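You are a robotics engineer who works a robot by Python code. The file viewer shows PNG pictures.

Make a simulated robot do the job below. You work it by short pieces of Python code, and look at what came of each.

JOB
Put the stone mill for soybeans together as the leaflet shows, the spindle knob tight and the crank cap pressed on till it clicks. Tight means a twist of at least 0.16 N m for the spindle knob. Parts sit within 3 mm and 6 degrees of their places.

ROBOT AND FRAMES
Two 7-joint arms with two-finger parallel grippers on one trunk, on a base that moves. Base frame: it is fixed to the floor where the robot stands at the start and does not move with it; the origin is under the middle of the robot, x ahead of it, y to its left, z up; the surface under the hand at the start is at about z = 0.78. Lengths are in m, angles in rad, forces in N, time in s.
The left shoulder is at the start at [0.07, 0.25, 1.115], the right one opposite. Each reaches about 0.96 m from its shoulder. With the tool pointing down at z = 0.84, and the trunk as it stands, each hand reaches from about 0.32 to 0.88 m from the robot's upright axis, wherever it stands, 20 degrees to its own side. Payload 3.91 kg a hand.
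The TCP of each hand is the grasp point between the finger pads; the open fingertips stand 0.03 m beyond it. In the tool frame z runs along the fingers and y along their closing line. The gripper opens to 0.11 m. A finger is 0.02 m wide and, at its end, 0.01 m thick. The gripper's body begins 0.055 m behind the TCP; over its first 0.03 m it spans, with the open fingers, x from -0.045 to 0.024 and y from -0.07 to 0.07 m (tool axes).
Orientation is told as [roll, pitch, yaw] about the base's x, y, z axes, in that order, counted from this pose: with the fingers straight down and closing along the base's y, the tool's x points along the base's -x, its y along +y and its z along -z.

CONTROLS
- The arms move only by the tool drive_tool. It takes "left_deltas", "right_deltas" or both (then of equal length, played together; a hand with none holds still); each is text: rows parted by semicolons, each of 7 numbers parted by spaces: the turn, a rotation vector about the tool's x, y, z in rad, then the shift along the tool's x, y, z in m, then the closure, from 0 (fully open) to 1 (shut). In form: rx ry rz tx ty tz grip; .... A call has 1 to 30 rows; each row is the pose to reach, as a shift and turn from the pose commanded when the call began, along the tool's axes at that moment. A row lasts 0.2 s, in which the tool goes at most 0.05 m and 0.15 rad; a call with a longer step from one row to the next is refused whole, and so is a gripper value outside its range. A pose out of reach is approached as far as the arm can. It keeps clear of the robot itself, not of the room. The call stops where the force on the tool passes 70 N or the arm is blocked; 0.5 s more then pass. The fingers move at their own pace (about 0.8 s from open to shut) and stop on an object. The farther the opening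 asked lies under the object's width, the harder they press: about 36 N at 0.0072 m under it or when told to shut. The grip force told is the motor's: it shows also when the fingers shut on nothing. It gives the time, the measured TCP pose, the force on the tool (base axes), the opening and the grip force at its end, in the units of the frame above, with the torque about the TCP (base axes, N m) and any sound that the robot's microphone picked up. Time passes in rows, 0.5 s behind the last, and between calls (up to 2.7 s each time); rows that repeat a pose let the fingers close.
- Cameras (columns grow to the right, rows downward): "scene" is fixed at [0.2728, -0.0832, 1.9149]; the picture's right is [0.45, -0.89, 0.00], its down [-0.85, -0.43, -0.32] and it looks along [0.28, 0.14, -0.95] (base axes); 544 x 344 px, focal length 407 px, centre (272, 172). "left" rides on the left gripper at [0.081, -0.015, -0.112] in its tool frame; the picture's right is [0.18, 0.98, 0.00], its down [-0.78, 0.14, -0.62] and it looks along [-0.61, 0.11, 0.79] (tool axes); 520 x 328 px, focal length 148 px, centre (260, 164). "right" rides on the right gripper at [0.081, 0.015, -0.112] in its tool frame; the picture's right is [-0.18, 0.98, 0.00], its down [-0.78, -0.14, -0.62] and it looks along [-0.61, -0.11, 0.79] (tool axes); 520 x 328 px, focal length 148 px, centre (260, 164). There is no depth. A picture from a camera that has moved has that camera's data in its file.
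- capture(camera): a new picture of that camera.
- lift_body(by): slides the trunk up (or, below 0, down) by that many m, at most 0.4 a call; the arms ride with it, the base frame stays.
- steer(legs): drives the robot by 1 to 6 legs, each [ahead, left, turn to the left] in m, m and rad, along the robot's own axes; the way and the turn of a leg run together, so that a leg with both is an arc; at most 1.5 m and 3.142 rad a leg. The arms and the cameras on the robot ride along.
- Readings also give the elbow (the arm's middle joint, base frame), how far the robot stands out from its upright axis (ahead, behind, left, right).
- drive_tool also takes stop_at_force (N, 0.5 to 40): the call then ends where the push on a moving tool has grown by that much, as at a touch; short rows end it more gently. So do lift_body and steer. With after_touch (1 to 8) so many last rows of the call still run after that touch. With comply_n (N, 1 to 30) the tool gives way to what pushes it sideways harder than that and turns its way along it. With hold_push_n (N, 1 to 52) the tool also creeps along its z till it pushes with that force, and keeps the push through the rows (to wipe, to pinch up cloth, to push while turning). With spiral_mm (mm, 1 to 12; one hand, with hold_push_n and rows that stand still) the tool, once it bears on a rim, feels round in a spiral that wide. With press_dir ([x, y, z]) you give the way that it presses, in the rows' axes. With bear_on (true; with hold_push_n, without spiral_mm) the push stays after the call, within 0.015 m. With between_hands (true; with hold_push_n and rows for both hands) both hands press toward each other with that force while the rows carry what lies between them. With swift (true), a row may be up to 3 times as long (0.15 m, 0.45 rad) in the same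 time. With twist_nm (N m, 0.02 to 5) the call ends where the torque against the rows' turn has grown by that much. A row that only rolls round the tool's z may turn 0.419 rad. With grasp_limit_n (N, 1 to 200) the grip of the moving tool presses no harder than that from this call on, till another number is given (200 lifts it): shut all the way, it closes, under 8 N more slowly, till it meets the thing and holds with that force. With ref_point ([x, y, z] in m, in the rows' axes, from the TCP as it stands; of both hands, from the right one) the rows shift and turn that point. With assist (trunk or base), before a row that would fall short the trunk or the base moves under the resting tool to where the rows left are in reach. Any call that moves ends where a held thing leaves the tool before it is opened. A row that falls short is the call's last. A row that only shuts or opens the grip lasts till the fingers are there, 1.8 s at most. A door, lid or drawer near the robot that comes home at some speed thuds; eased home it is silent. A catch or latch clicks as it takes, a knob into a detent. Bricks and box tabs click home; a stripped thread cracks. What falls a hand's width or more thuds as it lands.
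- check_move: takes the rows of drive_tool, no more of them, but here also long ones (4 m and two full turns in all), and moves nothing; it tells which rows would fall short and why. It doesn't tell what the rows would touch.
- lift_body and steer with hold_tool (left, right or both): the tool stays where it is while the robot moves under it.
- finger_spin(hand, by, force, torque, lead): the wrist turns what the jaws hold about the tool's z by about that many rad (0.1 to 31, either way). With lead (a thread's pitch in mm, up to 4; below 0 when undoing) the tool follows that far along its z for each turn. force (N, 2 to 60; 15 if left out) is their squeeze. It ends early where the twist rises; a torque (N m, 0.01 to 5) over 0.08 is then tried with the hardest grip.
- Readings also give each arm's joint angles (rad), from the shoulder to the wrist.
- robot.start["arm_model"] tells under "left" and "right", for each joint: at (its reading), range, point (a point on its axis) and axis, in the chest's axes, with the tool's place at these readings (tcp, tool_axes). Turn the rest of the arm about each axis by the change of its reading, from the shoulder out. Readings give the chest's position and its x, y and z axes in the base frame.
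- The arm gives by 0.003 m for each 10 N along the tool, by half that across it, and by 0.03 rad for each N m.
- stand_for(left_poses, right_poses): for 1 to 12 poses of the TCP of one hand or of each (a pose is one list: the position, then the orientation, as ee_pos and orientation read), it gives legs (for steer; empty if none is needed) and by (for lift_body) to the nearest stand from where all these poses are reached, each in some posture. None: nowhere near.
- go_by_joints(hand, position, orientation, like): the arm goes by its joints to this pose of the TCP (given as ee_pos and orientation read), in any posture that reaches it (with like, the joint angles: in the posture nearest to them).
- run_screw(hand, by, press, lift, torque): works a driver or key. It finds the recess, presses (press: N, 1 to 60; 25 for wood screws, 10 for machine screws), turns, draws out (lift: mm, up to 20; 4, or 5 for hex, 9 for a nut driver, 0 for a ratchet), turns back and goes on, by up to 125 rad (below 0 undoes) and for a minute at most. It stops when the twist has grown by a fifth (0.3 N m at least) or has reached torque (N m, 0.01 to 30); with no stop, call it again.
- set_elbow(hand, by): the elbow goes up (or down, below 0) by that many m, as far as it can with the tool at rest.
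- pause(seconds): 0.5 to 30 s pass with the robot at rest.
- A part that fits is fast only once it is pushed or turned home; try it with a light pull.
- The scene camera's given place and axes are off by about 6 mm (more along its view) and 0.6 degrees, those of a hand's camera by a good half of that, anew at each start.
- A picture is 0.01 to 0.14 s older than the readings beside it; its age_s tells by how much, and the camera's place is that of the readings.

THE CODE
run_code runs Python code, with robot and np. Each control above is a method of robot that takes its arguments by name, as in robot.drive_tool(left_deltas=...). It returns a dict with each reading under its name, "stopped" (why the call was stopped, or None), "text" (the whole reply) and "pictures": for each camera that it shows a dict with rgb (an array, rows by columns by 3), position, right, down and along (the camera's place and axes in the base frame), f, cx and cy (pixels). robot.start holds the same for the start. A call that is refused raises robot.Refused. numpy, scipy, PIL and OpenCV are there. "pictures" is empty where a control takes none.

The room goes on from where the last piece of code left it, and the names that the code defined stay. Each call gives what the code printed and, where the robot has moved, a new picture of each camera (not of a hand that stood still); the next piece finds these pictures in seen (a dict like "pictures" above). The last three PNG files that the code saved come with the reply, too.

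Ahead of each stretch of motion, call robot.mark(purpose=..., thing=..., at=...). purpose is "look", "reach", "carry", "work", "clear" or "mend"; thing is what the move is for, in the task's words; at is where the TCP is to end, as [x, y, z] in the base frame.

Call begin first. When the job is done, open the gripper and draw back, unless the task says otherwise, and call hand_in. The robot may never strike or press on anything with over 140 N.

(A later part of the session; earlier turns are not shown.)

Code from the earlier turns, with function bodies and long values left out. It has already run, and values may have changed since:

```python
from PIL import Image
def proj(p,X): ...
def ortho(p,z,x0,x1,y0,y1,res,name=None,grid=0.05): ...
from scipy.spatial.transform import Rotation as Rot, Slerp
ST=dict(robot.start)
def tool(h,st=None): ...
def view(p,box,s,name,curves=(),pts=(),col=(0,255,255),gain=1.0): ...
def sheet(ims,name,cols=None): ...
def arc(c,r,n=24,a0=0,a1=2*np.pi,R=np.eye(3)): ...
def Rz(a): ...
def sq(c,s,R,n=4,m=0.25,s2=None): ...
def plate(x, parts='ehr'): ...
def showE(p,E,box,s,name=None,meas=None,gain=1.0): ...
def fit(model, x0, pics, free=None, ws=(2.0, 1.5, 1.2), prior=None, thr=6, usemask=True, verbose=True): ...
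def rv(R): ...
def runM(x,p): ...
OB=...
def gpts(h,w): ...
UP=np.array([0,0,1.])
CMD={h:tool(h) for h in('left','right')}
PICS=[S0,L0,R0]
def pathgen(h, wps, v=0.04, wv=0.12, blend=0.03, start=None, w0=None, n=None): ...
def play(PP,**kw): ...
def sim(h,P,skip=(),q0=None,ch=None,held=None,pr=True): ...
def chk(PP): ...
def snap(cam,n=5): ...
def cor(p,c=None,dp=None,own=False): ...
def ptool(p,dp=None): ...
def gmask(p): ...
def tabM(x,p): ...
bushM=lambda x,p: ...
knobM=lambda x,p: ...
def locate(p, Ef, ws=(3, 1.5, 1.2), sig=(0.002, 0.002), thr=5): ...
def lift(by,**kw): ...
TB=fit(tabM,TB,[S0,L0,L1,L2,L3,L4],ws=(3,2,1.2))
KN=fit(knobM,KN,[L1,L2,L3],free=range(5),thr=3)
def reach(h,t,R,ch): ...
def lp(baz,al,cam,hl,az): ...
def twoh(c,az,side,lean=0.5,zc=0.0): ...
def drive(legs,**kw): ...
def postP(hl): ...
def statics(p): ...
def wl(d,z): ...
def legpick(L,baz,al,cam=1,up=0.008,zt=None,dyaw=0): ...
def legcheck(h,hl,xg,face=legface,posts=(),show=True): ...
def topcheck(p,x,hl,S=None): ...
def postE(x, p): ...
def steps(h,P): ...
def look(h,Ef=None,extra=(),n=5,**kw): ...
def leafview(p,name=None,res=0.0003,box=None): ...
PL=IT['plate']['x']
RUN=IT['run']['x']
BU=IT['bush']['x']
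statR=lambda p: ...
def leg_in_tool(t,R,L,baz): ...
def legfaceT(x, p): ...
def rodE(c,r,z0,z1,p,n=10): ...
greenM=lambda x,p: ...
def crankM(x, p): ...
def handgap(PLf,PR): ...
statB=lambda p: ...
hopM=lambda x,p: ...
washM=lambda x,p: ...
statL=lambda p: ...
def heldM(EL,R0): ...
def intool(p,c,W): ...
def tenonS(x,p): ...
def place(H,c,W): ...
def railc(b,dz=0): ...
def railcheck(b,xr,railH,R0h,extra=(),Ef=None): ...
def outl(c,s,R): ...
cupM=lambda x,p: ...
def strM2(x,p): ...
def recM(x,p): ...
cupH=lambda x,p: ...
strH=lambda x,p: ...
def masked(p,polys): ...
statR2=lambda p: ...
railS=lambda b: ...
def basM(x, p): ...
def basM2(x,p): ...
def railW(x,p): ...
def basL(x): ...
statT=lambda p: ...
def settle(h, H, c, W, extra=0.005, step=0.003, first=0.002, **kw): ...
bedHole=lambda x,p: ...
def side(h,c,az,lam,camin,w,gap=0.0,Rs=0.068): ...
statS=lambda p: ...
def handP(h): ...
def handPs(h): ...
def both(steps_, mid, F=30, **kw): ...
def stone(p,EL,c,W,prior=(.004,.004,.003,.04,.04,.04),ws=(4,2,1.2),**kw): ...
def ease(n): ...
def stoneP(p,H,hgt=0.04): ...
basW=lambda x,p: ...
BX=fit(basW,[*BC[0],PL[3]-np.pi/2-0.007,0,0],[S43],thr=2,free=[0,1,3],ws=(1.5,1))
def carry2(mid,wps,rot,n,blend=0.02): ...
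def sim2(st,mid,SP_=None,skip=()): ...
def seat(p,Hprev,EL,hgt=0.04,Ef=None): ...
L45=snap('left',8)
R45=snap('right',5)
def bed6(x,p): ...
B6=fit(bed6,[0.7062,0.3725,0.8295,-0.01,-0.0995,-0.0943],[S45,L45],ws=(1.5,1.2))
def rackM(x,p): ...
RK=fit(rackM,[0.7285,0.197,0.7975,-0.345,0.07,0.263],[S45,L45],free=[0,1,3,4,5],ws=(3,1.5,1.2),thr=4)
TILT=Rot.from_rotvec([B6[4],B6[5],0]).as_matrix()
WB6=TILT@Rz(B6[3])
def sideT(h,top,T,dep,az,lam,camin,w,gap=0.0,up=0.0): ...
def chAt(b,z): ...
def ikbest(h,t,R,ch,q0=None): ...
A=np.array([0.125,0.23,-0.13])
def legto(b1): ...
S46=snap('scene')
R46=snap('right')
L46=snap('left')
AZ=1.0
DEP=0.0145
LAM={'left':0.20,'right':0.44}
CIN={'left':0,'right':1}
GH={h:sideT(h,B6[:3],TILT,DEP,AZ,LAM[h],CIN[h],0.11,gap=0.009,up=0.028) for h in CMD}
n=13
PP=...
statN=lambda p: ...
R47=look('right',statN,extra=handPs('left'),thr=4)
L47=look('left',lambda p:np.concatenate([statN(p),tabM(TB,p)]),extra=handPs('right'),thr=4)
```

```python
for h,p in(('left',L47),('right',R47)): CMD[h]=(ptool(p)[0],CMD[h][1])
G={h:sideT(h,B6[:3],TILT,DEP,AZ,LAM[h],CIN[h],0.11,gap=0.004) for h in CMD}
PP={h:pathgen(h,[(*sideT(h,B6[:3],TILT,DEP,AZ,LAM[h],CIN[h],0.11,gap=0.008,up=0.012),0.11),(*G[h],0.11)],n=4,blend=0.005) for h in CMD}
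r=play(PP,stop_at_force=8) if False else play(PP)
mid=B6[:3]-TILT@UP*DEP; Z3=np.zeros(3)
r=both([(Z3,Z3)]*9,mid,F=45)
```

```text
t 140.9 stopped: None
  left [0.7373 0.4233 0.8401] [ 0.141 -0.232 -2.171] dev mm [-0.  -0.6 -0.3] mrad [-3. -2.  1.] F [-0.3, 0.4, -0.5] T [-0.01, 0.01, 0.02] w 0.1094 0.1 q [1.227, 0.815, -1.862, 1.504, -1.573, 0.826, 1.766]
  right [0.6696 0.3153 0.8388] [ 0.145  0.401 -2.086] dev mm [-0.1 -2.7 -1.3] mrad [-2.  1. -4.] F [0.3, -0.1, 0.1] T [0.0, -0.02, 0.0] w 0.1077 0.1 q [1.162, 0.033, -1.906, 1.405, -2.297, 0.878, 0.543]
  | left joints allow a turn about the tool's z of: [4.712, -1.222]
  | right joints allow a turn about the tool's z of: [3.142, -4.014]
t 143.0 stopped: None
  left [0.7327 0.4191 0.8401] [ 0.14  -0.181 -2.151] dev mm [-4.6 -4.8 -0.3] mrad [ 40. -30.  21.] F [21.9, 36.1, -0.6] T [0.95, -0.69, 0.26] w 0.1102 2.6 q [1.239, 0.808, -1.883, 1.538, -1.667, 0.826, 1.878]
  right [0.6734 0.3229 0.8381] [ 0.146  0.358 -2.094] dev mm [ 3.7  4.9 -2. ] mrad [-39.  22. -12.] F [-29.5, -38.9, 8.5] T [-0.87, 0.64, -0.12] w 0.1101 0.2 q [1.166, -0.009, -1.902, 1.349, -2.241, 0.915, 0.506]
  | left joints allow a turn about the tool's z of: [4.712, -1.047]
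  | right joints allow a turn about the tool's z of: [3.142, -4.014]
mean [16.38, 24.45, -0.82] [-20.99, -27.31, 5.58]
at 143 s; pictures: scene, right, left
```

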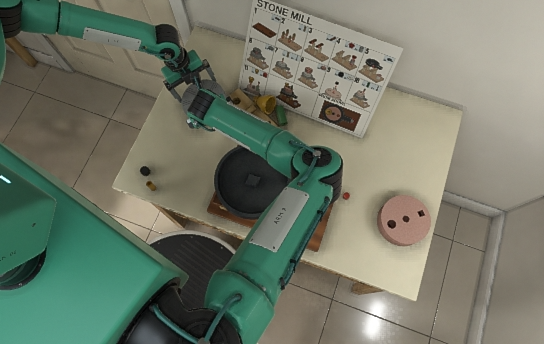

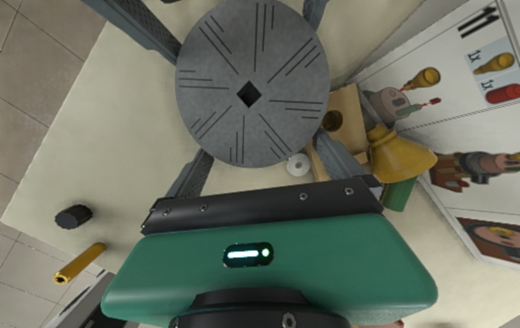

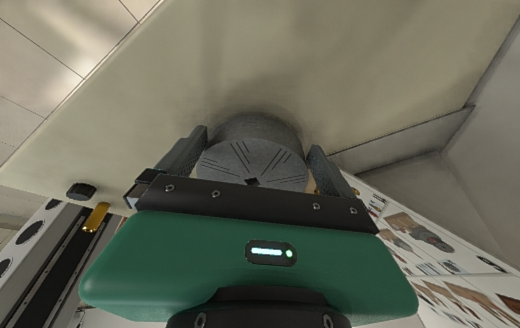

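```python
BEDL=np.concatenate([arc([0,0,0],0.0678,64),sq([0,0,0],0.0158,np.eye(3),6,.2)])
R48=snap('right'); H48,M48,x48=stone(R48,BEDL,B6[:3],WB6,usemask=False)
mid=ptool(R48)[0]+ptool(R48)[1]@H48[0]-TILT@UP*DEP
Wn=ptool(R48)[1]@H48[1]; z=Wn[:,2]; lev=np.cross(z,UP); lev*=np.arcsin(np.linalg.norm(lev))/np.linalg.norm(lev); print(lev)
e=ease(11); st=[(UP*0.024*u,lev*max(0,(u-0.22)/0.78)) for u in e]
robot.mark(purpose='carry',thing='bed stone',at=[0.49,0.05,0.98])
r=both(st,mid,F=45)
R49=snap('right'); t,R=ptool(R49); H49,M49,x49=stone(R49,BEDL,t+R@H48[0],R@H48[1],usemask=False)
print(np.round(H48[0]*1e3,1),np.round(H49[0]*1e3,1),np.round(rv(H49[1]@H48[1].T)*1e3))
```

```text
n [80] med px 0.11 x [ 0.0521 -0.0006  0.0297 -0.0154  0.0051 -0.0117]
in world [0.7072 0.3723 0.829 ] rot [-0.0064 -0.0179  0.0061]
[ 0.1058  0.1131 -0.    ]
t 145.7 stopped: None
  left [0.7361 0.4154 0.8635] [-0.015 -0.147 -2.12 ] dev mm [-4.3 -5.7 -3. ] mrad [ 47. -34.  18.] F [26.0, 35.7, -4.3] T [1.05, -0.85, 0.19] w 0.1103 2.2 q [1.307, 0.754, -1.894, 1.511, -1.599, 1.019, 1.908]
  right [0.678  0.3215 0.8524] [-0.022  0.374 -2.15 ] dev mm [  5.5   6.1 -10.2] mrad [-50.  34.   0.] F [-26.1, -35.4, -11.5] T [-1.0, 0.81, 0.15] w 0.1101 0.5 q [1.171, 0.038, -1.84, 1.347, -2.046, 0.86, 0.365]
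  | left joints allow a turn about the tool's z of: [4.712, -1.047]
  | right joints allow a turn about the tool's z of: [3.142, -3.491]
mean None None
n [77] med px 0.118 x [ 0.0517 -0.0006  0.0256 -0.0021  0.1018  0.004 ]
in world [0.7092 0.3694 0.847 ] rot [ 0.0853 -0.0554 -0.0065]
[52.1 -0.6 29.7] [51.7 -0.6 25.6] [ -2. 102.   4.]
at 146 s; pictures: scene, right, left
```

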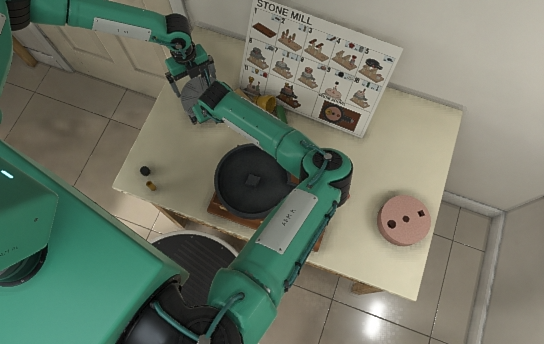

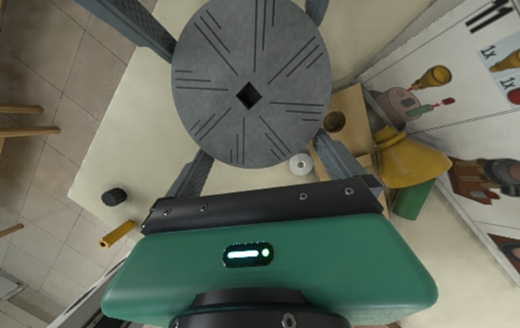

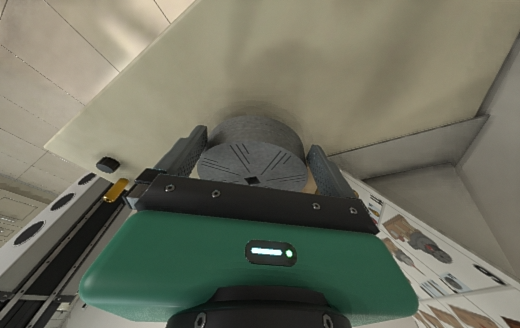

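```python
def levv(W):
    z=W[:,2]; l=np.cross(z,UP); n=np.linalg.norm(l); return l*np.arcsin(n)/max(n,1e-9)
t,R=ptool(R49); Wn=R@H49[1]; mid=t+R@H49[0]-Wn[:,2]*DEP; lev=levv(Wn)
e=ease(6); r=both([(UP*0.008*u,lev*u) for u in e],mid,F=45)
R50=snap('right'); t,R=ptool(R50); H50,M50,x50=stone(R50,BEDL,t+R@H49[0],R@H49[1],usemask=False)
print(np.round(H50[0]*1e3,1),np.round(rv(H50[1]@H49[1].T)*1e3), 'world',rv(R@H50[1]))
def contact(p,H,h):
    t,R=ptool(p); c=t+R@H[0]; W=R@H[1]; th,Rh=(t,R) if h==p['cam'] else tool(h)
    return np.round(np.array([W.T@(th+Rh@[0.01 if CIN[h] else -0.01,s*0.055,0.03]-c) for s in(1,-1)])*1e3,1)
for p,H_ in((R48,H48),(R49,H49),(R50,H50)): print(contact(p,H_,'right').tolist())
print(contact(R50,H50,'left').tolist())
```

```text
t 147.3 stopped: None
  left [0.739  0.4183 0.87  ] [-0.012 -0.229 -2.117] dev mm [-2.8 -5.1  0.8] mrad [ 51. -37.  22.] F [27.9, 36.5, -4.9] T [1.1, -0.73, 0.18] w 0.1103 2.3 q [1.288, 0.778, -1.852, 1.489, -1.503, 1.023, 1.812]
  right [0.6801 0.3242 0.8663] [-0.017  0.286 -2.145] dev mm [ 6.1  6.3 -9.9] mrad [-52.  34.   3.] F [-27.8, -38.1, -9.0] T [-1.17, 0.69, 0.2] w 0.1101 0.4 q [1.206, 0.0, -1.834, 1.321, -1.962, 0.96, 0.33]
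  | left joints allow a turn about the tool's z of: [4.712, -1.222]
  | right joints allow a turn about the tool's z of: [3.142, -3.316]
mean None None
n [77] med px 0.119 x [ 0.0516 -0.0006  0.0243 -0.0021  0.0277  0.0011]
in world [0.7104 0.3705 0.8568] rot [ 0.0224 -0.0163 -0.0021]
[51.6 -0.6 24.3] [-2. 28.  1.] world [ 0.0206 -0.0163 -0.0066]
[[25.7, -62.5, -17.2], [-67.0, -3.3, -15.4]]
[[26.0, -62.3, -17.0], [-66.9, -3.5, -15.1]]
[[26.1, -62.3, -17.2], [-66.9, -3.6, -15.1]]
[[66.4, 5.3, -15.5], [-27.8, 62.1, -13.9]]
at 147 s; pictures: scene, right, left
```

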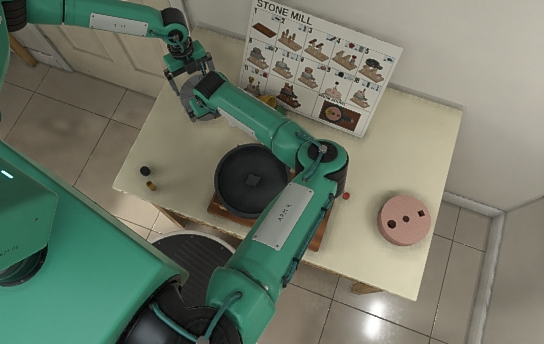

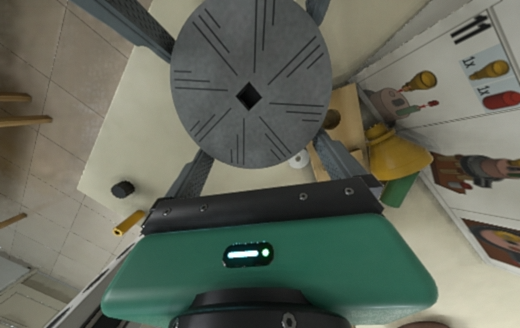

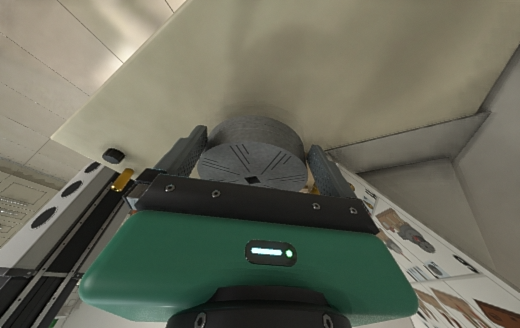

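```python
a=ortho(cor(R45),0.0,-1.2,0.6,-1.1,1.2,0.003,None,grid=0.2); b=ortho(cor(L45),0.0,-1.2,0.6,-1.1,1.2,0.003,None,grid=0.2)
c=ortho(cor(R46),0.0,-1.2,0.6,-1.1,1.2,0.003,None,grid=0.2); d=ortho(cor(L46),0.0,-1.2,0.6,-1.1,1.2,0.003,None,grid=0.2)
sheet([Image.fromarray(i) for i in (a,b,c,d)],'a.png',2)
```

```text
at 147 s; pictures: a.png
```

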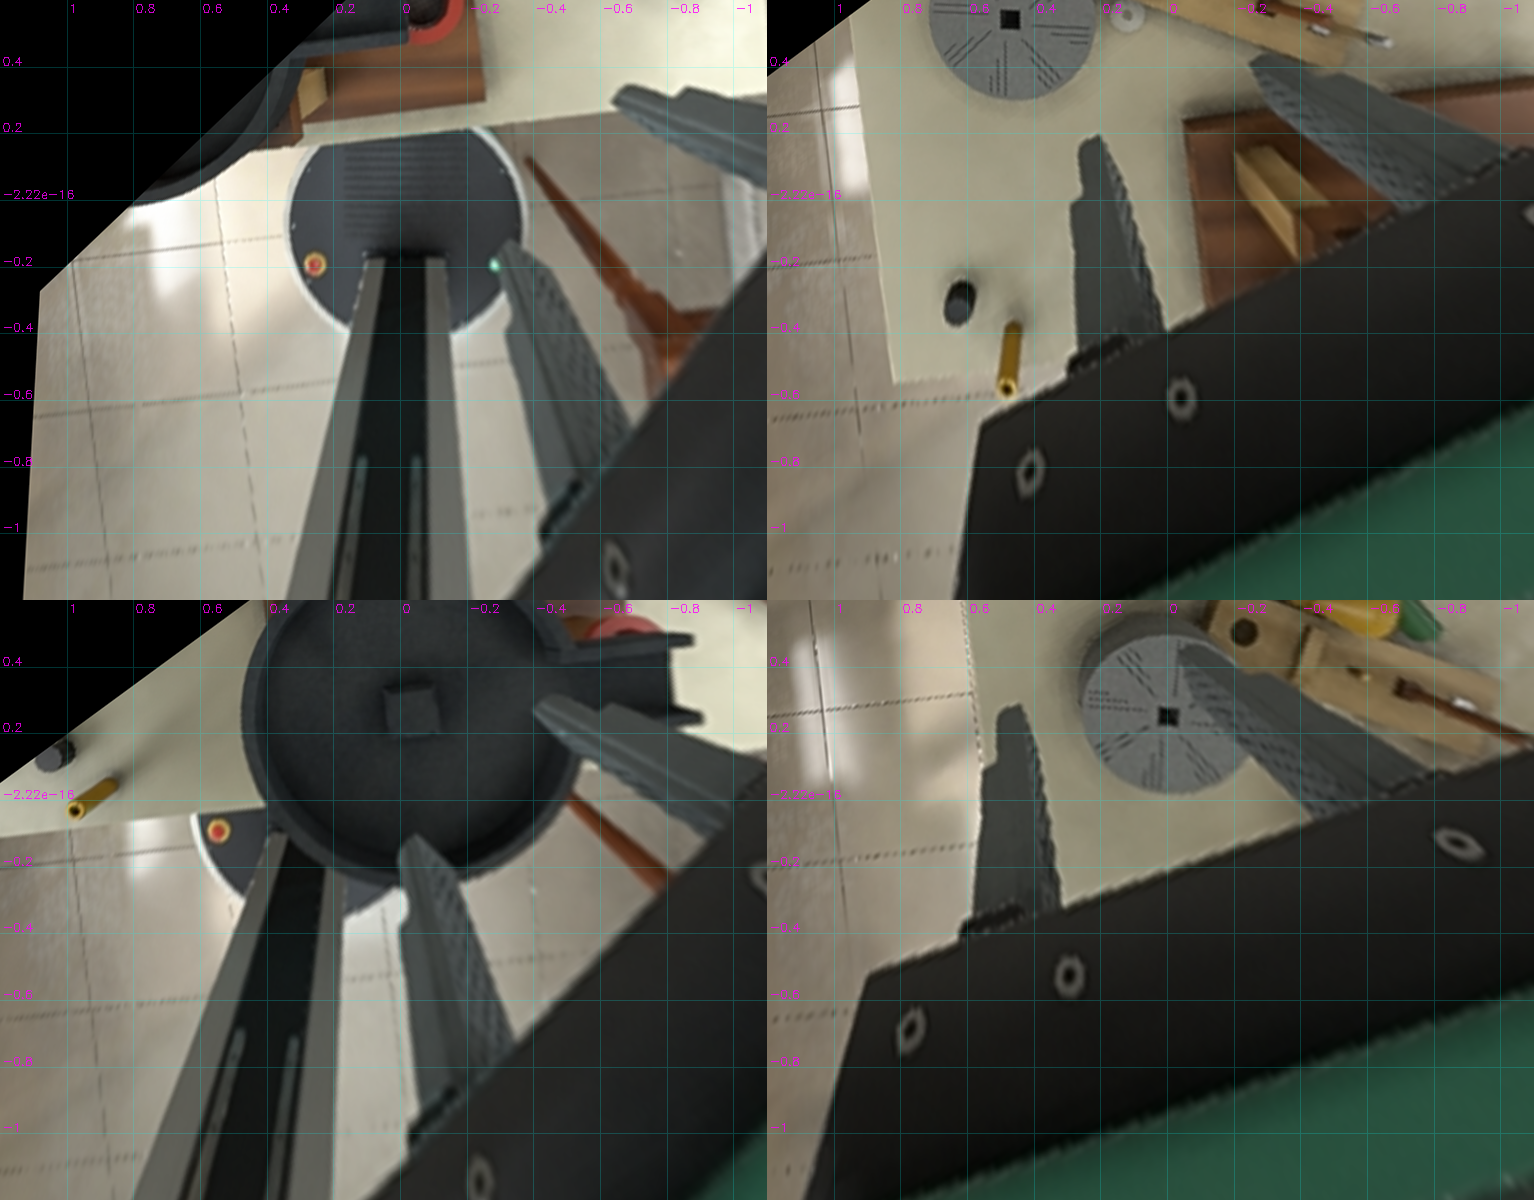

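```python
rs=[p for p in PICS if p['cam']=='right']; print(len(rs))
X=np.array([0.13,-0.385,0.3]); ims=[]
for p in rs:
    q=cor(p); d=X-q['position']
    if d@q['along']<0.1: continue
    u=proj(q,X)
    if 5<u[0]<515 and 5<u[1]<323 and not gmask(p)[int(u[1]),int(u[0])]:
        ims.append(view(q,(0,0,520,328),1.0,None,curves=[np.array([[0.13,-0.385,z] for z in(0,0.7)])])); print(p['i'],np.round(q['position'],2),np.round(u))
sheet(ims[:12],'a.png',3)
```

```text
38
13 [0.76 0.1  0.94] [105.  91.]
14 [0.76 0.09 0.88] [95. 99.]
21 [ 0.56 -0.24  1.02] [359.  87.]
22 [ 0.56 -0.24  1.02] [359.  87.]
23 [ 0.56 -0.24  1.02] [359.  88.]
27 [ 0.55 -0.24  0.97] [357.  99.]
28 [ 0.62 -0.1   1.01] [351. 130.]
29 [ 0.62 -0.1   0.98] [353. 132.]
31 [0.56 0.01 1.03] [194. 146.]
32 [0.56 0.01 1.  ] [193. 149.]
33 [ 0.86 -0.16  0.98] [107. 119.]
35 [ 0.85 -0.16  0.94] [ 92. 114.]
36 [ 0.85 -0.16  0.95] [ 96. 112.]
47 [ 0.53 -0.07  1.16] [253. 146.]
48 [0.58 0.13 1.16] [280. 164.]
at 147 s; pictures: a.png
```

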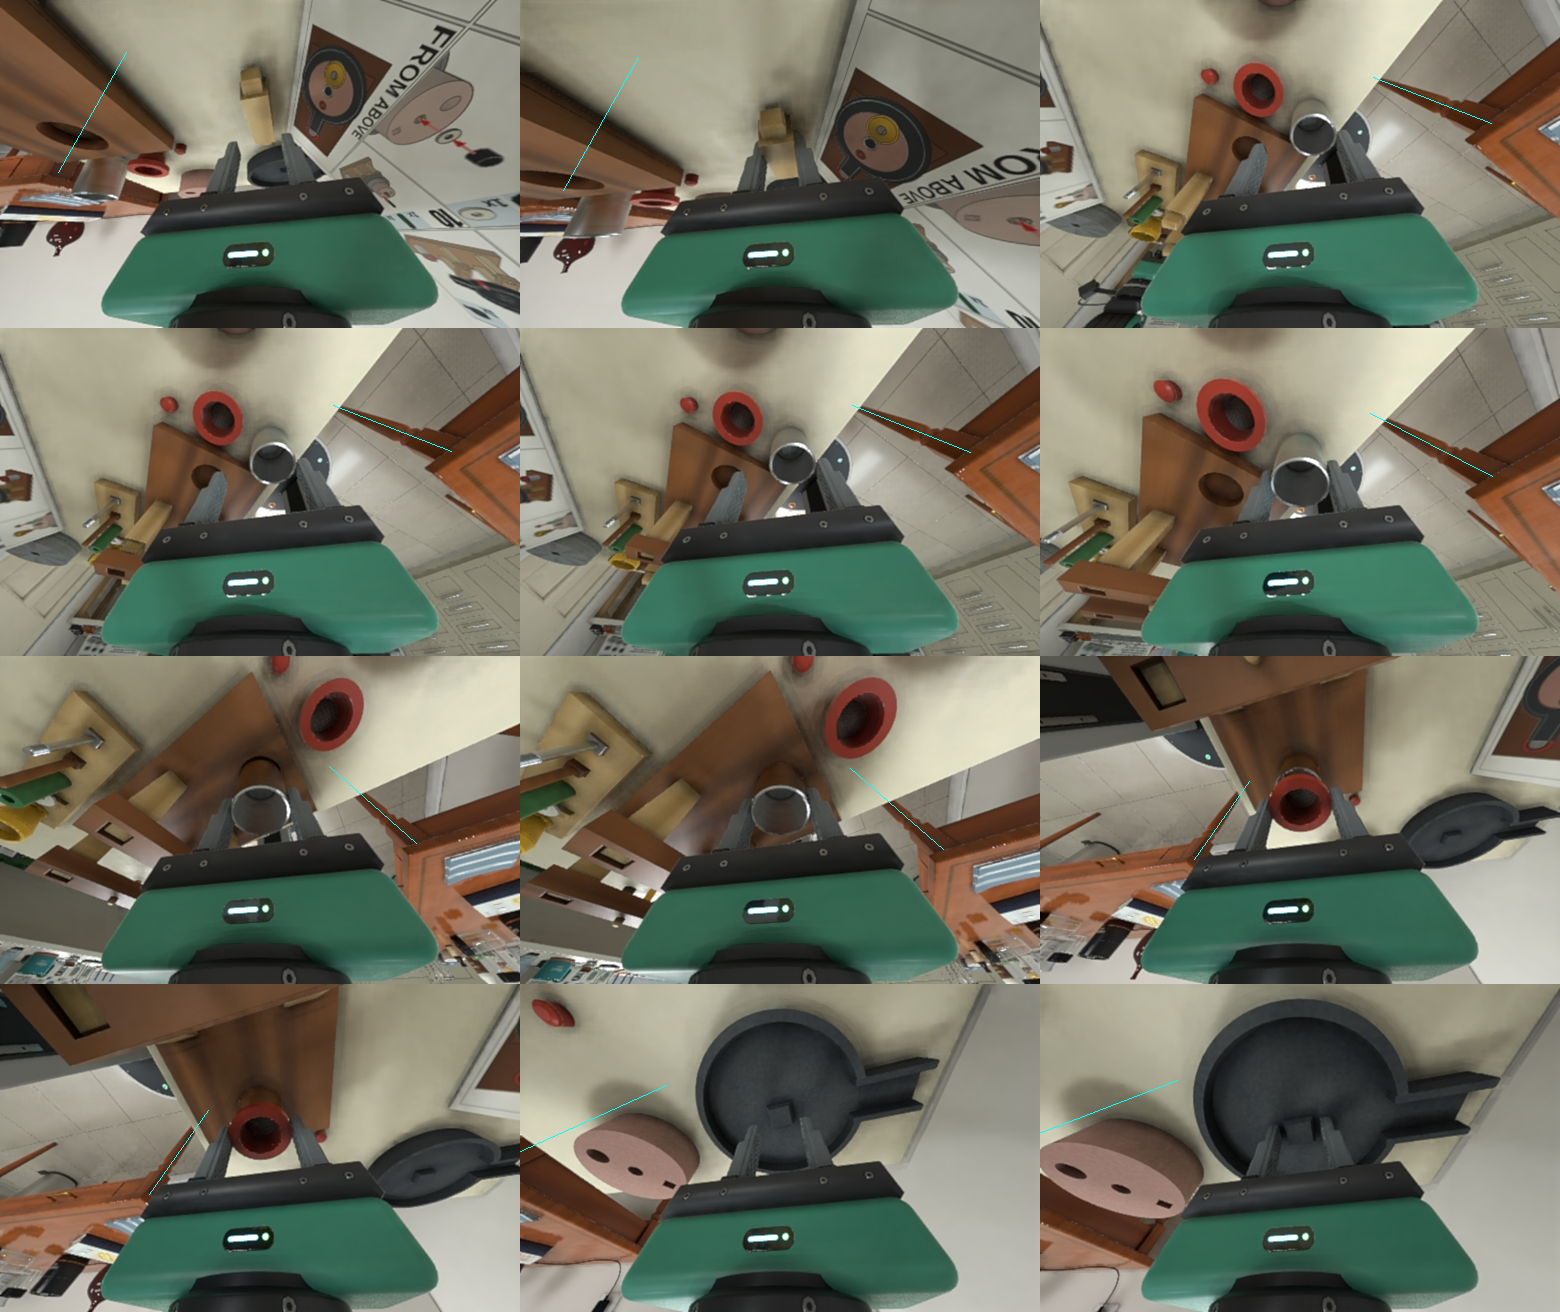

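```python
pa=[p for p in rs if p['i']==23][0]; pb=[p for p in rs if p['i']==31][0]; pc=[p for p in rs if p['i']==28][0]
for z in (0.76,):
    ims=[Image.fromarray(ortho(cor(p),z,-1.0,0.5,-1.0,0.1,0.002,None,grid=0.1)) for p in (pa,pb,pc)]
    sheet(ims,'a.png',3)
ims=[Image.fromarray(ortho(cor(p),0.0,-1.3,0.5,-1.0,0.1,0.002,None,grid=0.1)) for p in (pa,pb,R45)]
sheet(ims,'b.png',3)
```

```text
Traceback (most recent call last):
  File "code114", line 2, in <module>
    pa=[p for p in rs if p['i']==23][0]; pb=[p for p in rs if p['i']==31][0]; pc=[p for p in rs if p['i']==28][0]
                         ~^^^^^
KeyError: 'i'
at 147 s; pictures: none, as the robot has not moved
```

```python
g=lambda i:[p for p in rs if p.get('i')==i][0]
pa,pb,pc=g(23),g(31),g(28)
sheet([Image.fromarray(ortho(cor(p),0.76,-1.0,0.5,-1.0,0.1,0.002,None,grid=0.1)) for p in (pa,pb,pc)],'a.png',3)
sheet([Image.fromarray(ortho(cor(p),0.0,-1.3,0.5,-1.0,0.1,0.002,None,grid=0.1)) for p in (pa,pb,R45)],'b.png',3)
```

```text
at 147 s; pictures: a.png, b.png
```

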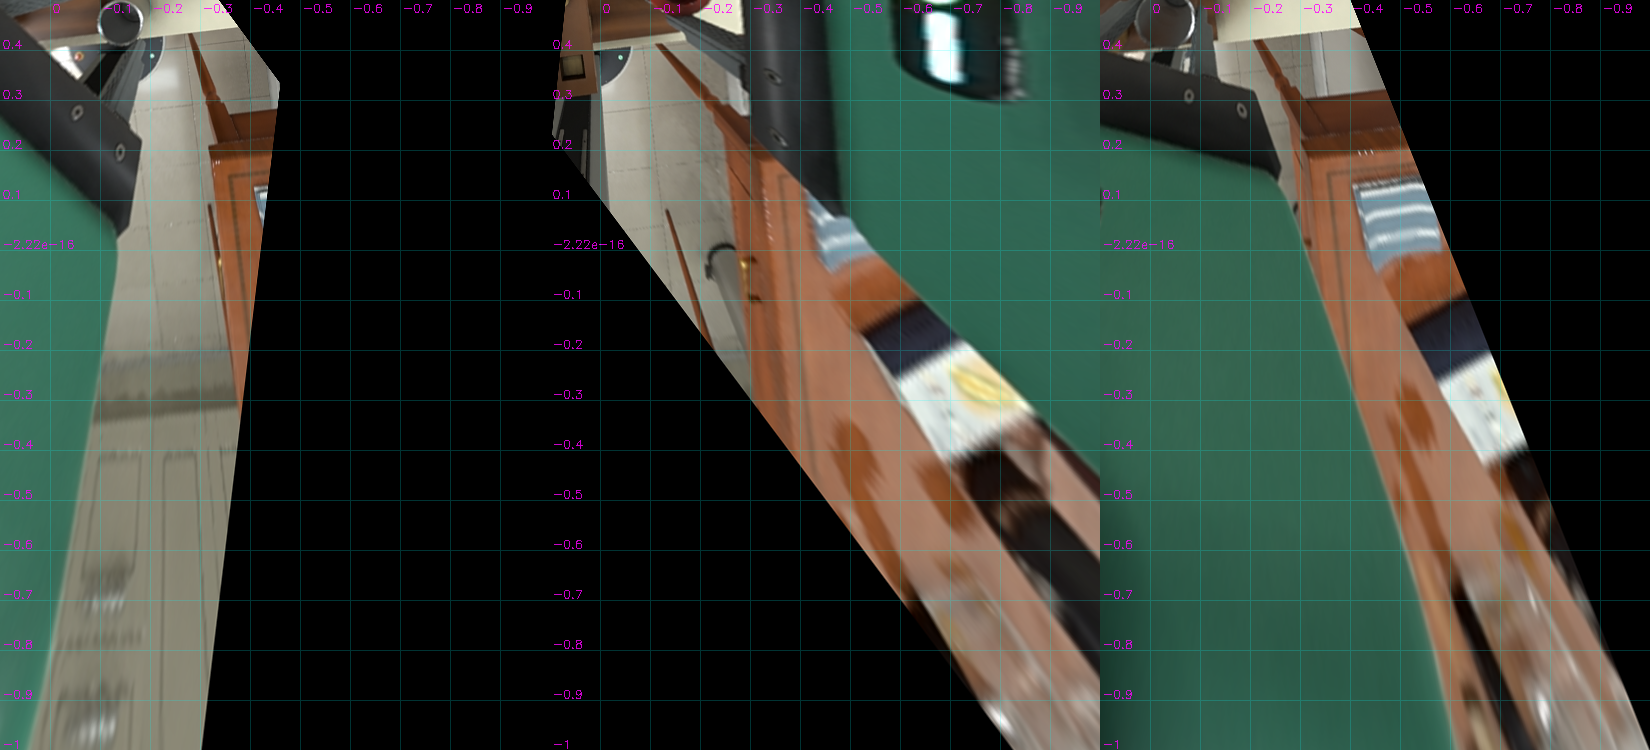

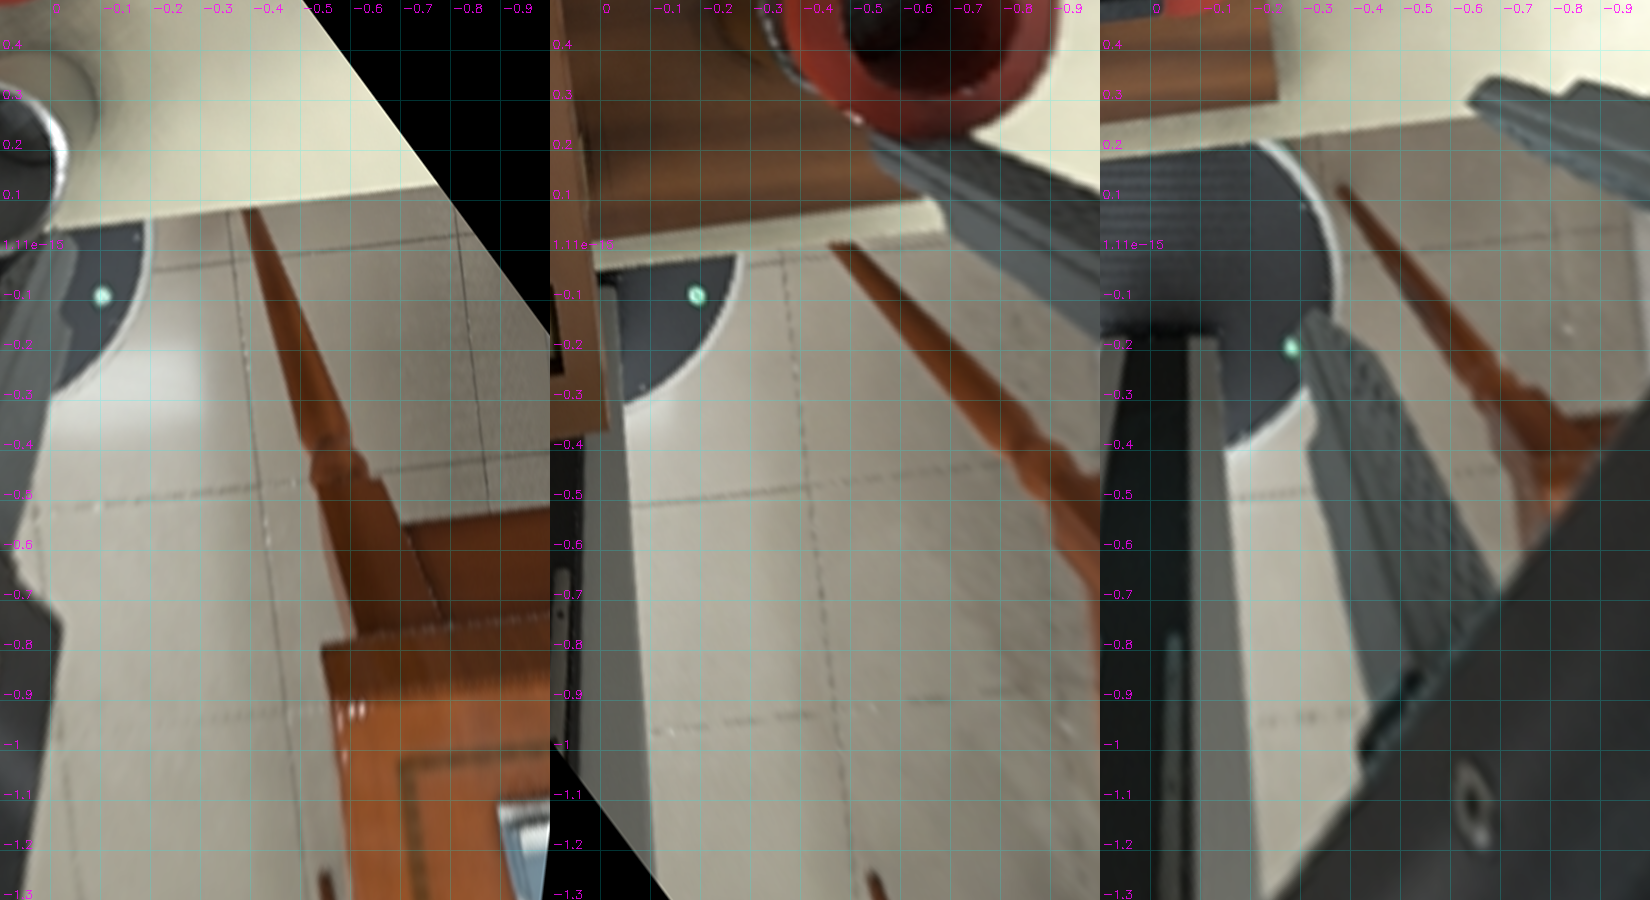

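```python
WT=Rz(BX[3]+np.pi/2)
t,R=ptool(R50); Wn=R@H50[1]; mid=t+R@H50[0]-Wn[:,2]*DEP; rot=rv(WT@Wn.T); rot[:2]*=1.2; print(rot)
e=ease(7); st=[(UP*0.006*u,rot*u) for u in e]; sim2(st,mid,skip=('bed',))
r=both(st,mid,F=45)
R51=snap('right'); t,R=ptool(R51); H51,M51,x51=stone(R51,BEDL,t+R@H50[0],R@H50[1],usemask=False)
print('world',rv(R@H51[1]),contact(R51,H51,'right').tolist(),contact(R51,H51,'left').tolist())
```

```text
[-0.0259  0.018   0.1249]
left rows 7 ikerr 0.000 margin 0.81 {'fing': (0.0567, 'table', 0), 'body': (0.0798, 'leaf', 0), 'arm': (0.143, 'wall', 0)}
right rows 7 ikerr 0.000 margin 0.44 {'fing': (0.0456, 'hopper', 6), 'body': (0.08, 'crank', 0), 'arm': (0.0877, 'rim3', 0)}
check: every row is in reach
t 149.1 stopped: None
  left [0.7358 0.4214 0.8739] [-0.018 -0.266 -1.994] dev mm [ 0.4 -6.2  0.6] mrad [ 51. -26.  18.] F [23.1, 39.3, -6.6] T [1.07, -0.57, 0.2] w 0.1103 2.8 q [1.279, 0.808, -1.836, 1.506, -1.477, 0.997, 1.904]
  right [0.6884 0.3189 0.8753] [-0.021  0.25  -2.023] dev mm [ 7.   4.2 -8.9] mrad [-59.  30.   2.] F [-22.3, -39.0, -7.5] T [-1.25, 0.68, 0.3] w 0.1101 0.7 q [1.23, -0.009, -1.824, 1.279, -1.859, 0.991, 0.133]
  | left joints allow a turn about the tool's z of: [4.712, -1.396]
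  | right joints allow a turn about the tool's z of: [3.316, -3.142]
mean None None
n [78] med px 0.127 x [ 0.0517 -0.0006  0.0254 -0.0001 -0.0244  0.0001]
in world [0.7126 0.37   0.8633] rot [-0.022   0.0105  0.0004]
world [-0.0287  0.0178  0.1175] [[26.1, -62.3, -17.2], [-66.9, -3.6, -15.1]] [[66.9, 5.4, -15.2], [-27.1, 62.4, -13.6]]
at 149 s; pictures: scene, right, left
```

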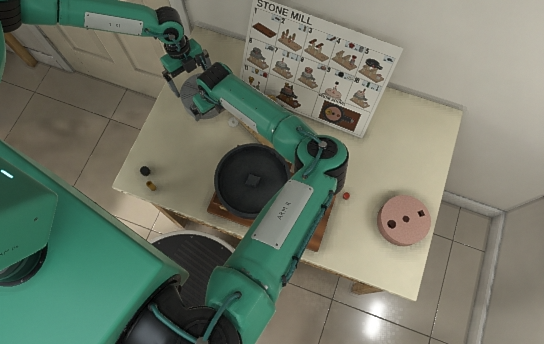

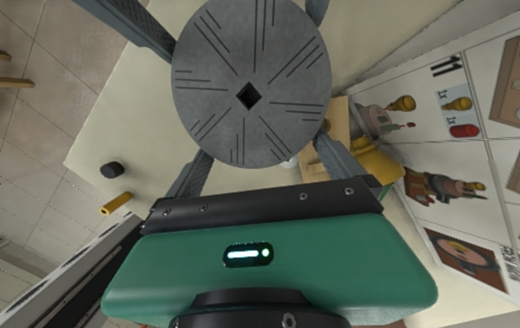

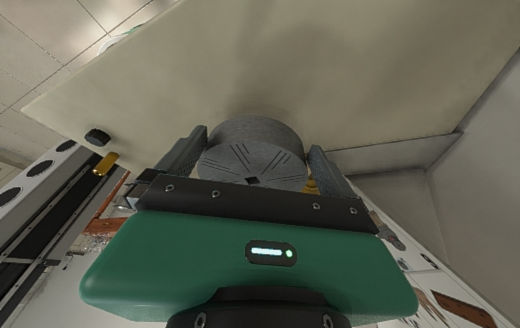

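```python
r=lift(0.137)
R52=snap('right'); t,R=ptool(R52); H52,M52,x52=stone(R52,BEDL,t+R@H51[0],R@H51[1],usemask=False)
print('world',rv(R@H52[1]),contact(R52,H52,'right').tolist())
c=t+R@H52[0]; W_=R@H52[1]; cb=c-W_[:,2]*0.04; print('bottom centre',cb)
if cb[2]>0.955 and abs(contact(R52,H52,'right')[1][2]+15.1)<1 and ST['left_force'][1]>30:
    b0=np.array(ST['robot x, y, heading']); Bst=b0+[BX[0]-cb[0],BX[1]-cb[1],0]; print(Bst,legto(Bst))
    r=drive(legto(Bst))
```

```text
t 151.4 stopped: None
  left [0.7361 0.4212 1.0106] [-0.017 -0.267 -1.992] dev mm [ 0.7 -6.4  0.3] mrad [ 50. -26.  21.] F [24.1, 40.1, -7.7] T [1.13, -0.56, 0.17] w 0.1103 2.4 q [1.279, 0.81, -1.834, 1.51, -1.48, 0.997, 1.908]
  right [0.6897 0.3212 1.0118] [-0.021  0.249 -2.021] dev mm [ 8.3  6.5 -9.4] mrad [-60.  30.   4.] F [-23.0, -40.3, -7.4] T [-1.23, 0.64, 0.32] w 0.1101 0.6 q [1.229, -0.009, -1.822, 1.281, -1.861, 0.995, 0.131]
[0.1325, 0.2332, 1.4611]
n [78] med px 0.113 x [ 0.0517 -0.0007  0.0255 -0.0005 -0.0012 -0.001 ]
in world [0.7133 0.3714 1.0002] rot [-0.0013 -0.0001  0.0008]
world [-0.0304  0.0175  0.1195] [[26.1, -62.3, -17.1], [-66.8, -3.6, -15.0]]
bottom centre [0.7127 0.3702 0.9603]
[-0.0631 -0.0364 -0.13  ] [[-0.1522571555131757, -0.29160345171030944, 0.0]]
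t 154.2 stopped: None
  left [0.5457 0.1484 1.0107] [-0.018 -0.266 -1.994] dev mm [ 3.3 -4.8  0.4] mrad [ 51. -26.  18.] F [22.4, 39.5, -8.1] T [1.15, -0.59, 0.15] w 0.1103 2.4 q [1.279, 0.81, -1.836, 1.51, -1.48, 0.997, 1.908]
  right [0.5005 0.0464 1.0131] [-0.022  0.253 -2.023] dev mm [12.1  6.1 -8.1] mrad [-56.  30.   2.] F [-23.5, -39.8, -7.6] T [-1.2, 0.62, 0.36] w 0.1101 0.3 q [1.23, -0.009, -1.822, 1.283, -1.861, 0.993, 0.133]
base [-0.0673 -0.0414 -0.13  ]
at 154 s; pictures: scene, right, left
```

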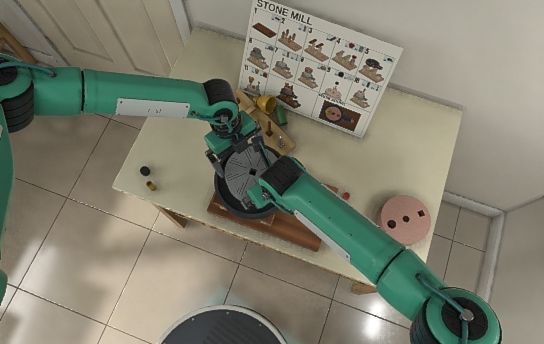

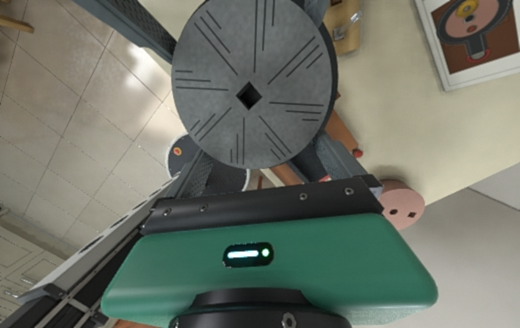

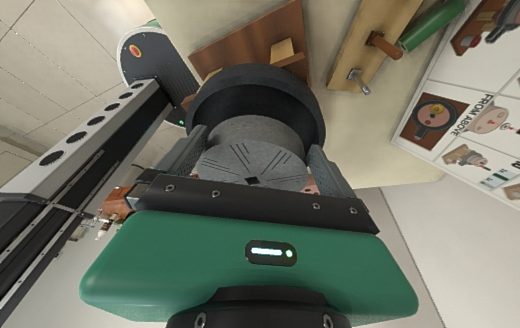

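```python
def stoneW(c,W,hgt=0.04): return np.array([[0.069*np.cos(a),0.069*np.sin(a),z] for a in np.linspace(0,6.28,40) for z in(0,-hgt)])@W.T+c
def pose6(x): return np.array(x[:3]),Rot.from_rotvec([x[4],x[5],0]).as_matrix()@Rz(x[3])
def to6(c,W):
    l=-levv(W); M=Rot.from_rotvec(l).as_matrix().T@W; return np.array([*c,np.arctan2(M[1,0],M[0,0]),l[0],l[1]])
def st6(EL): 
    def f(x,p): c,W=pose6(x); return EL@W.T+c
    return f
def hidden(p,E,polys):
    # drop edge samples whose picture point lies in the hulls
    masked(p,polys); q=cor(p); uv=proj(q,E[:,0]); H_,W_=p['rgb'].shape[:2]
    return p['mask'][np.clip(uv[:,1].astype(int),0,H_-1),np.clip(uv[:,0].astype(int),0,W_-1)]
def measP(h): t,R=tool(h); F,B=gpts(h,max(ST[h+'_grip_width'],0)); return [F[F[:,1]>0]@R.T+t,F[F[:,1]<0]@R.T+t,B@R.T+t]
def rel(Hp,EL,hgt,Ef,n=8,show='a.png'):
    pr=snap('right',n); pl=snap('left',n); t,R=ptool(pr); c,W=t+R@Hp[0],R@Hp[1]; out={}
    for p,o in((pr,'left'),(pl,'right')):
        masked(p,[stoneW(c,W,hgt)]+measP(o)); locate(p,Ef,thr=2.5)
    x0=to6(*(lambda t,R:(t+R@Hp[0],R@Hp[1]))(*ptool(pr)))
    out['R']=fit(st6(EL),x0,[pr],ws=(2,1.2),usemask=False)
    masked(pl,[]); out['L']=fit(st6(EL),x0,[pl],ws=(3,2,1.2),thr=4,prior=(.004,.004,.002,.02,.02,.02))
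    masked(pr,[]); out['LR']=fit(st6(EL),x0,[pl,pr],ws=(2,1.2),thr=4)
    for k,x in out.items(): c,W=pose6(x); print(k,'bottom-BX mm',np.round((c-W[:,2]*hgt-[BX[0],BX[1],0])*1e3,1),'yaw,tilt',x[3:])
    sheet([showE(p,np.concatenate([Ef(p),st6(EL)(out['LR'],p)]),(130,0,430,210),3.2,gain=1.5) for p in(pl,pr)],show,1)
    return pr,pl,out
EfB=lambda p:np.concatenate([basW(BX,p),plate(PL)[88:],runM(RUN,p),rackM(RK,p)])
R53,L53,o53=rel(H52,BEDL,0.04,EfB)
```

```text
dp [ 0.1  0.8  1.4 -0.2  0.8 -1.6] n 57 med 0.11
dp [ 0.6  0.6  0.9  2.  -1.6 -1.1] n 82 med 0.18
n [76] med px 0.161 x [ 0.5249  0.098   1.0028  0.1175 -0.0369  0.0194]
n [24] med px 0.044 x [ 0.5255  0.0986  1.0025  0.1148 -0.0269  0.016 ]
n [23, 69] med px 0.153 x [ 0.525   0.0981  1.0027  0.1231 -0.0406  0.0229]
R bottom-BX mm [  0.2  -4.3 962.9] yaw,tilt [ 0.1175 -0.0369  0.0194]
L bottom-BX mm [  0.9  -3.2 962.5] yaw,tilt [ 0.1148 -0.0269  0.016 ]
LR bottom-BX mm [  0.2  -4.3 962.8] yaw,tilt [ 0.1231 -0.0406  0.0229]
at 154 s; pictures: a.png
```

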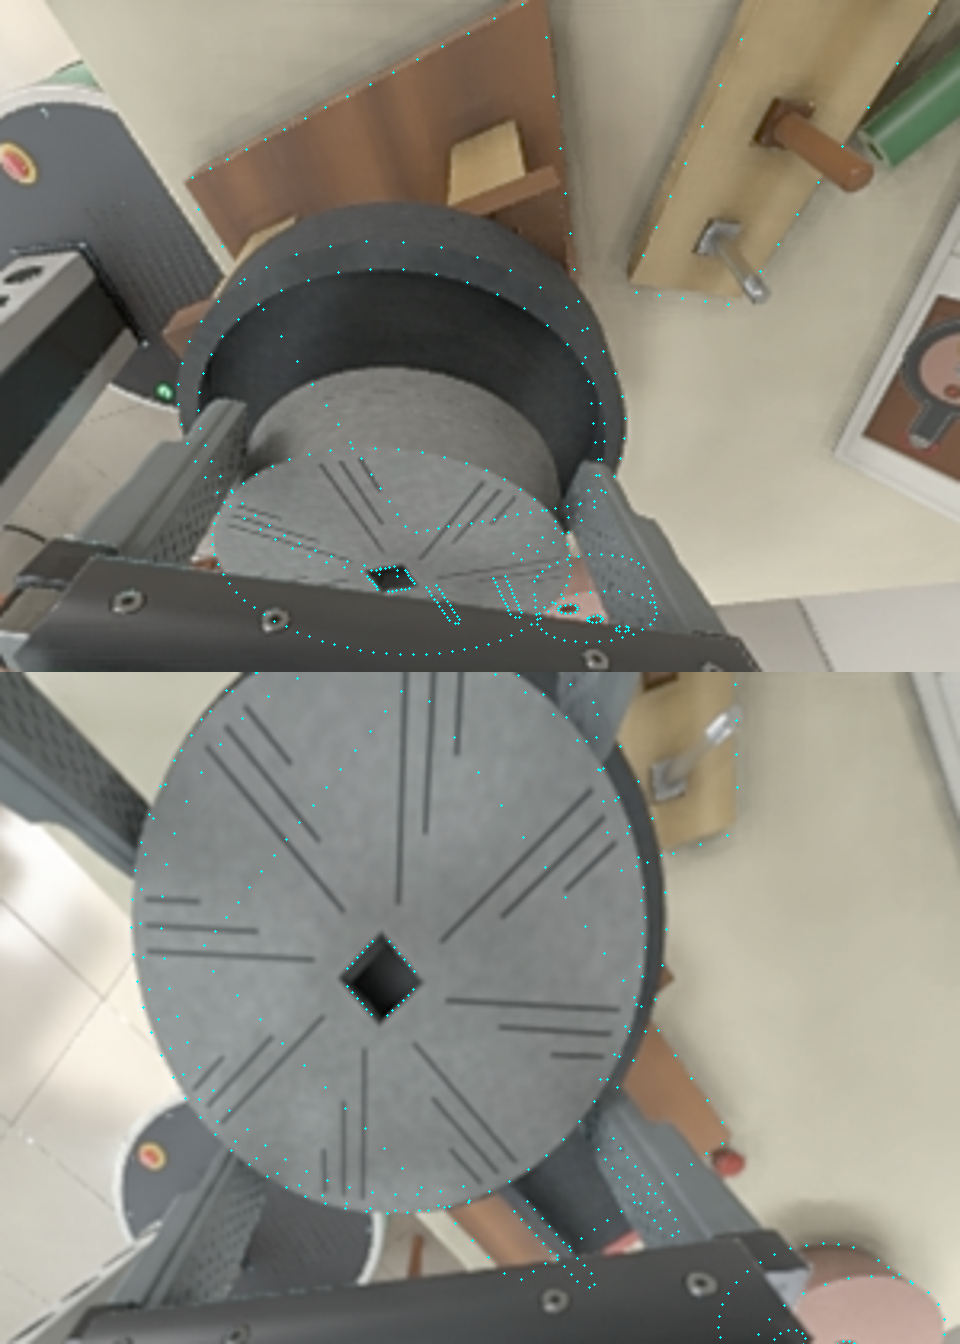

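```python
x=(o53['R']+o53['L'])/2; c,W=pose6(x); cb=c-W[:,2]*0.04; rot=rv(WT@W.T); rot[:2]*=0.85
d=np.array([BX[0],BX[1],0.9405])-cb; print(d,rot)
e=ease(8); st=[(np.array([*(d[:2]*min(1,u*1.5)),d[2]*u]),rot*min(1,u*1.5)) for u in e]
robot.mark(purpose='carry',thing='bed stone',at=[0.501,0.05,0.978])
r=both(st,cb,F=45)
R54,L54,o54=rel(H52,BEDL,0.04,EfB)
```

```text
[-0.0005  0.0037 -0.0222] [ 0.0271 -0.015   0.0022]
t 156.0 stopped: None
  left [0.5468 0.1514 0.9906] [-0.019 -0.238 -1.991] dev mm [ 5.8 -4.3  0.7] mrad [ 50. -22.  19.] F [21.1, 38.5, -7.8] T [1.17, -0.6, -0.02] w 0.1103 1.9 q [1.255, 0.789, -1.852, 1.484, -1.517, 0.972, 1.92]
  right [0.5001 0.0493 0.9886] [-0.023  0.283 -2.023] dev mm [12.9  6.9 -8.4] mrad [-56.  32.   0.] F [-21.2, -38.9, -8.4] T [-1.18, 0.59, 0.34] w 0.1101 1.5 q [1.189, -0.012, -1.831, 1.248, -1.89, 0.937, 0.119]
  | left joints allow a turn about the tool's z of: [4.887, -1.047]
  | right joints allow a turn about the tool's z of: [3.316, -3.142]
mean None None
dp [ 0.1  1.1  1.1 -1.7 -0.6 -1.7] n 86 med 0.1
dp [ 0.2  1.5  0.2 -0.3 -0.2 -2. ] n 77 med 0.16
n [78] med px 0.114 x [ 0.5245  0.1015  0.9794  0.1149 -0.0179  0.0106]
n [24] med px 0.05 x [ 0.5247  0.1023  0.9804  0.1161 -0.01    0.0109]
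n [26, 71] med px 0.13 x [ 0.5245  0.1014  0.9795  0.1301 -0.0149  0.0096]
R bottom-BX mm [  0.2   0.1 939.4] yaw,tilt [ 0.1149 -0.0179  0.0106]
L bottom-BX mm [  0.4   1.1 940.4] yaw,tilt [ 0.1161 -0.01    0.0109]
LR bottom-BX mm [  0.2   0.1 939.5] yaw,tilt [ 0.1301 -0.0149  0.0096]
at 156 s; pictures: scene, right, left, a.png
```

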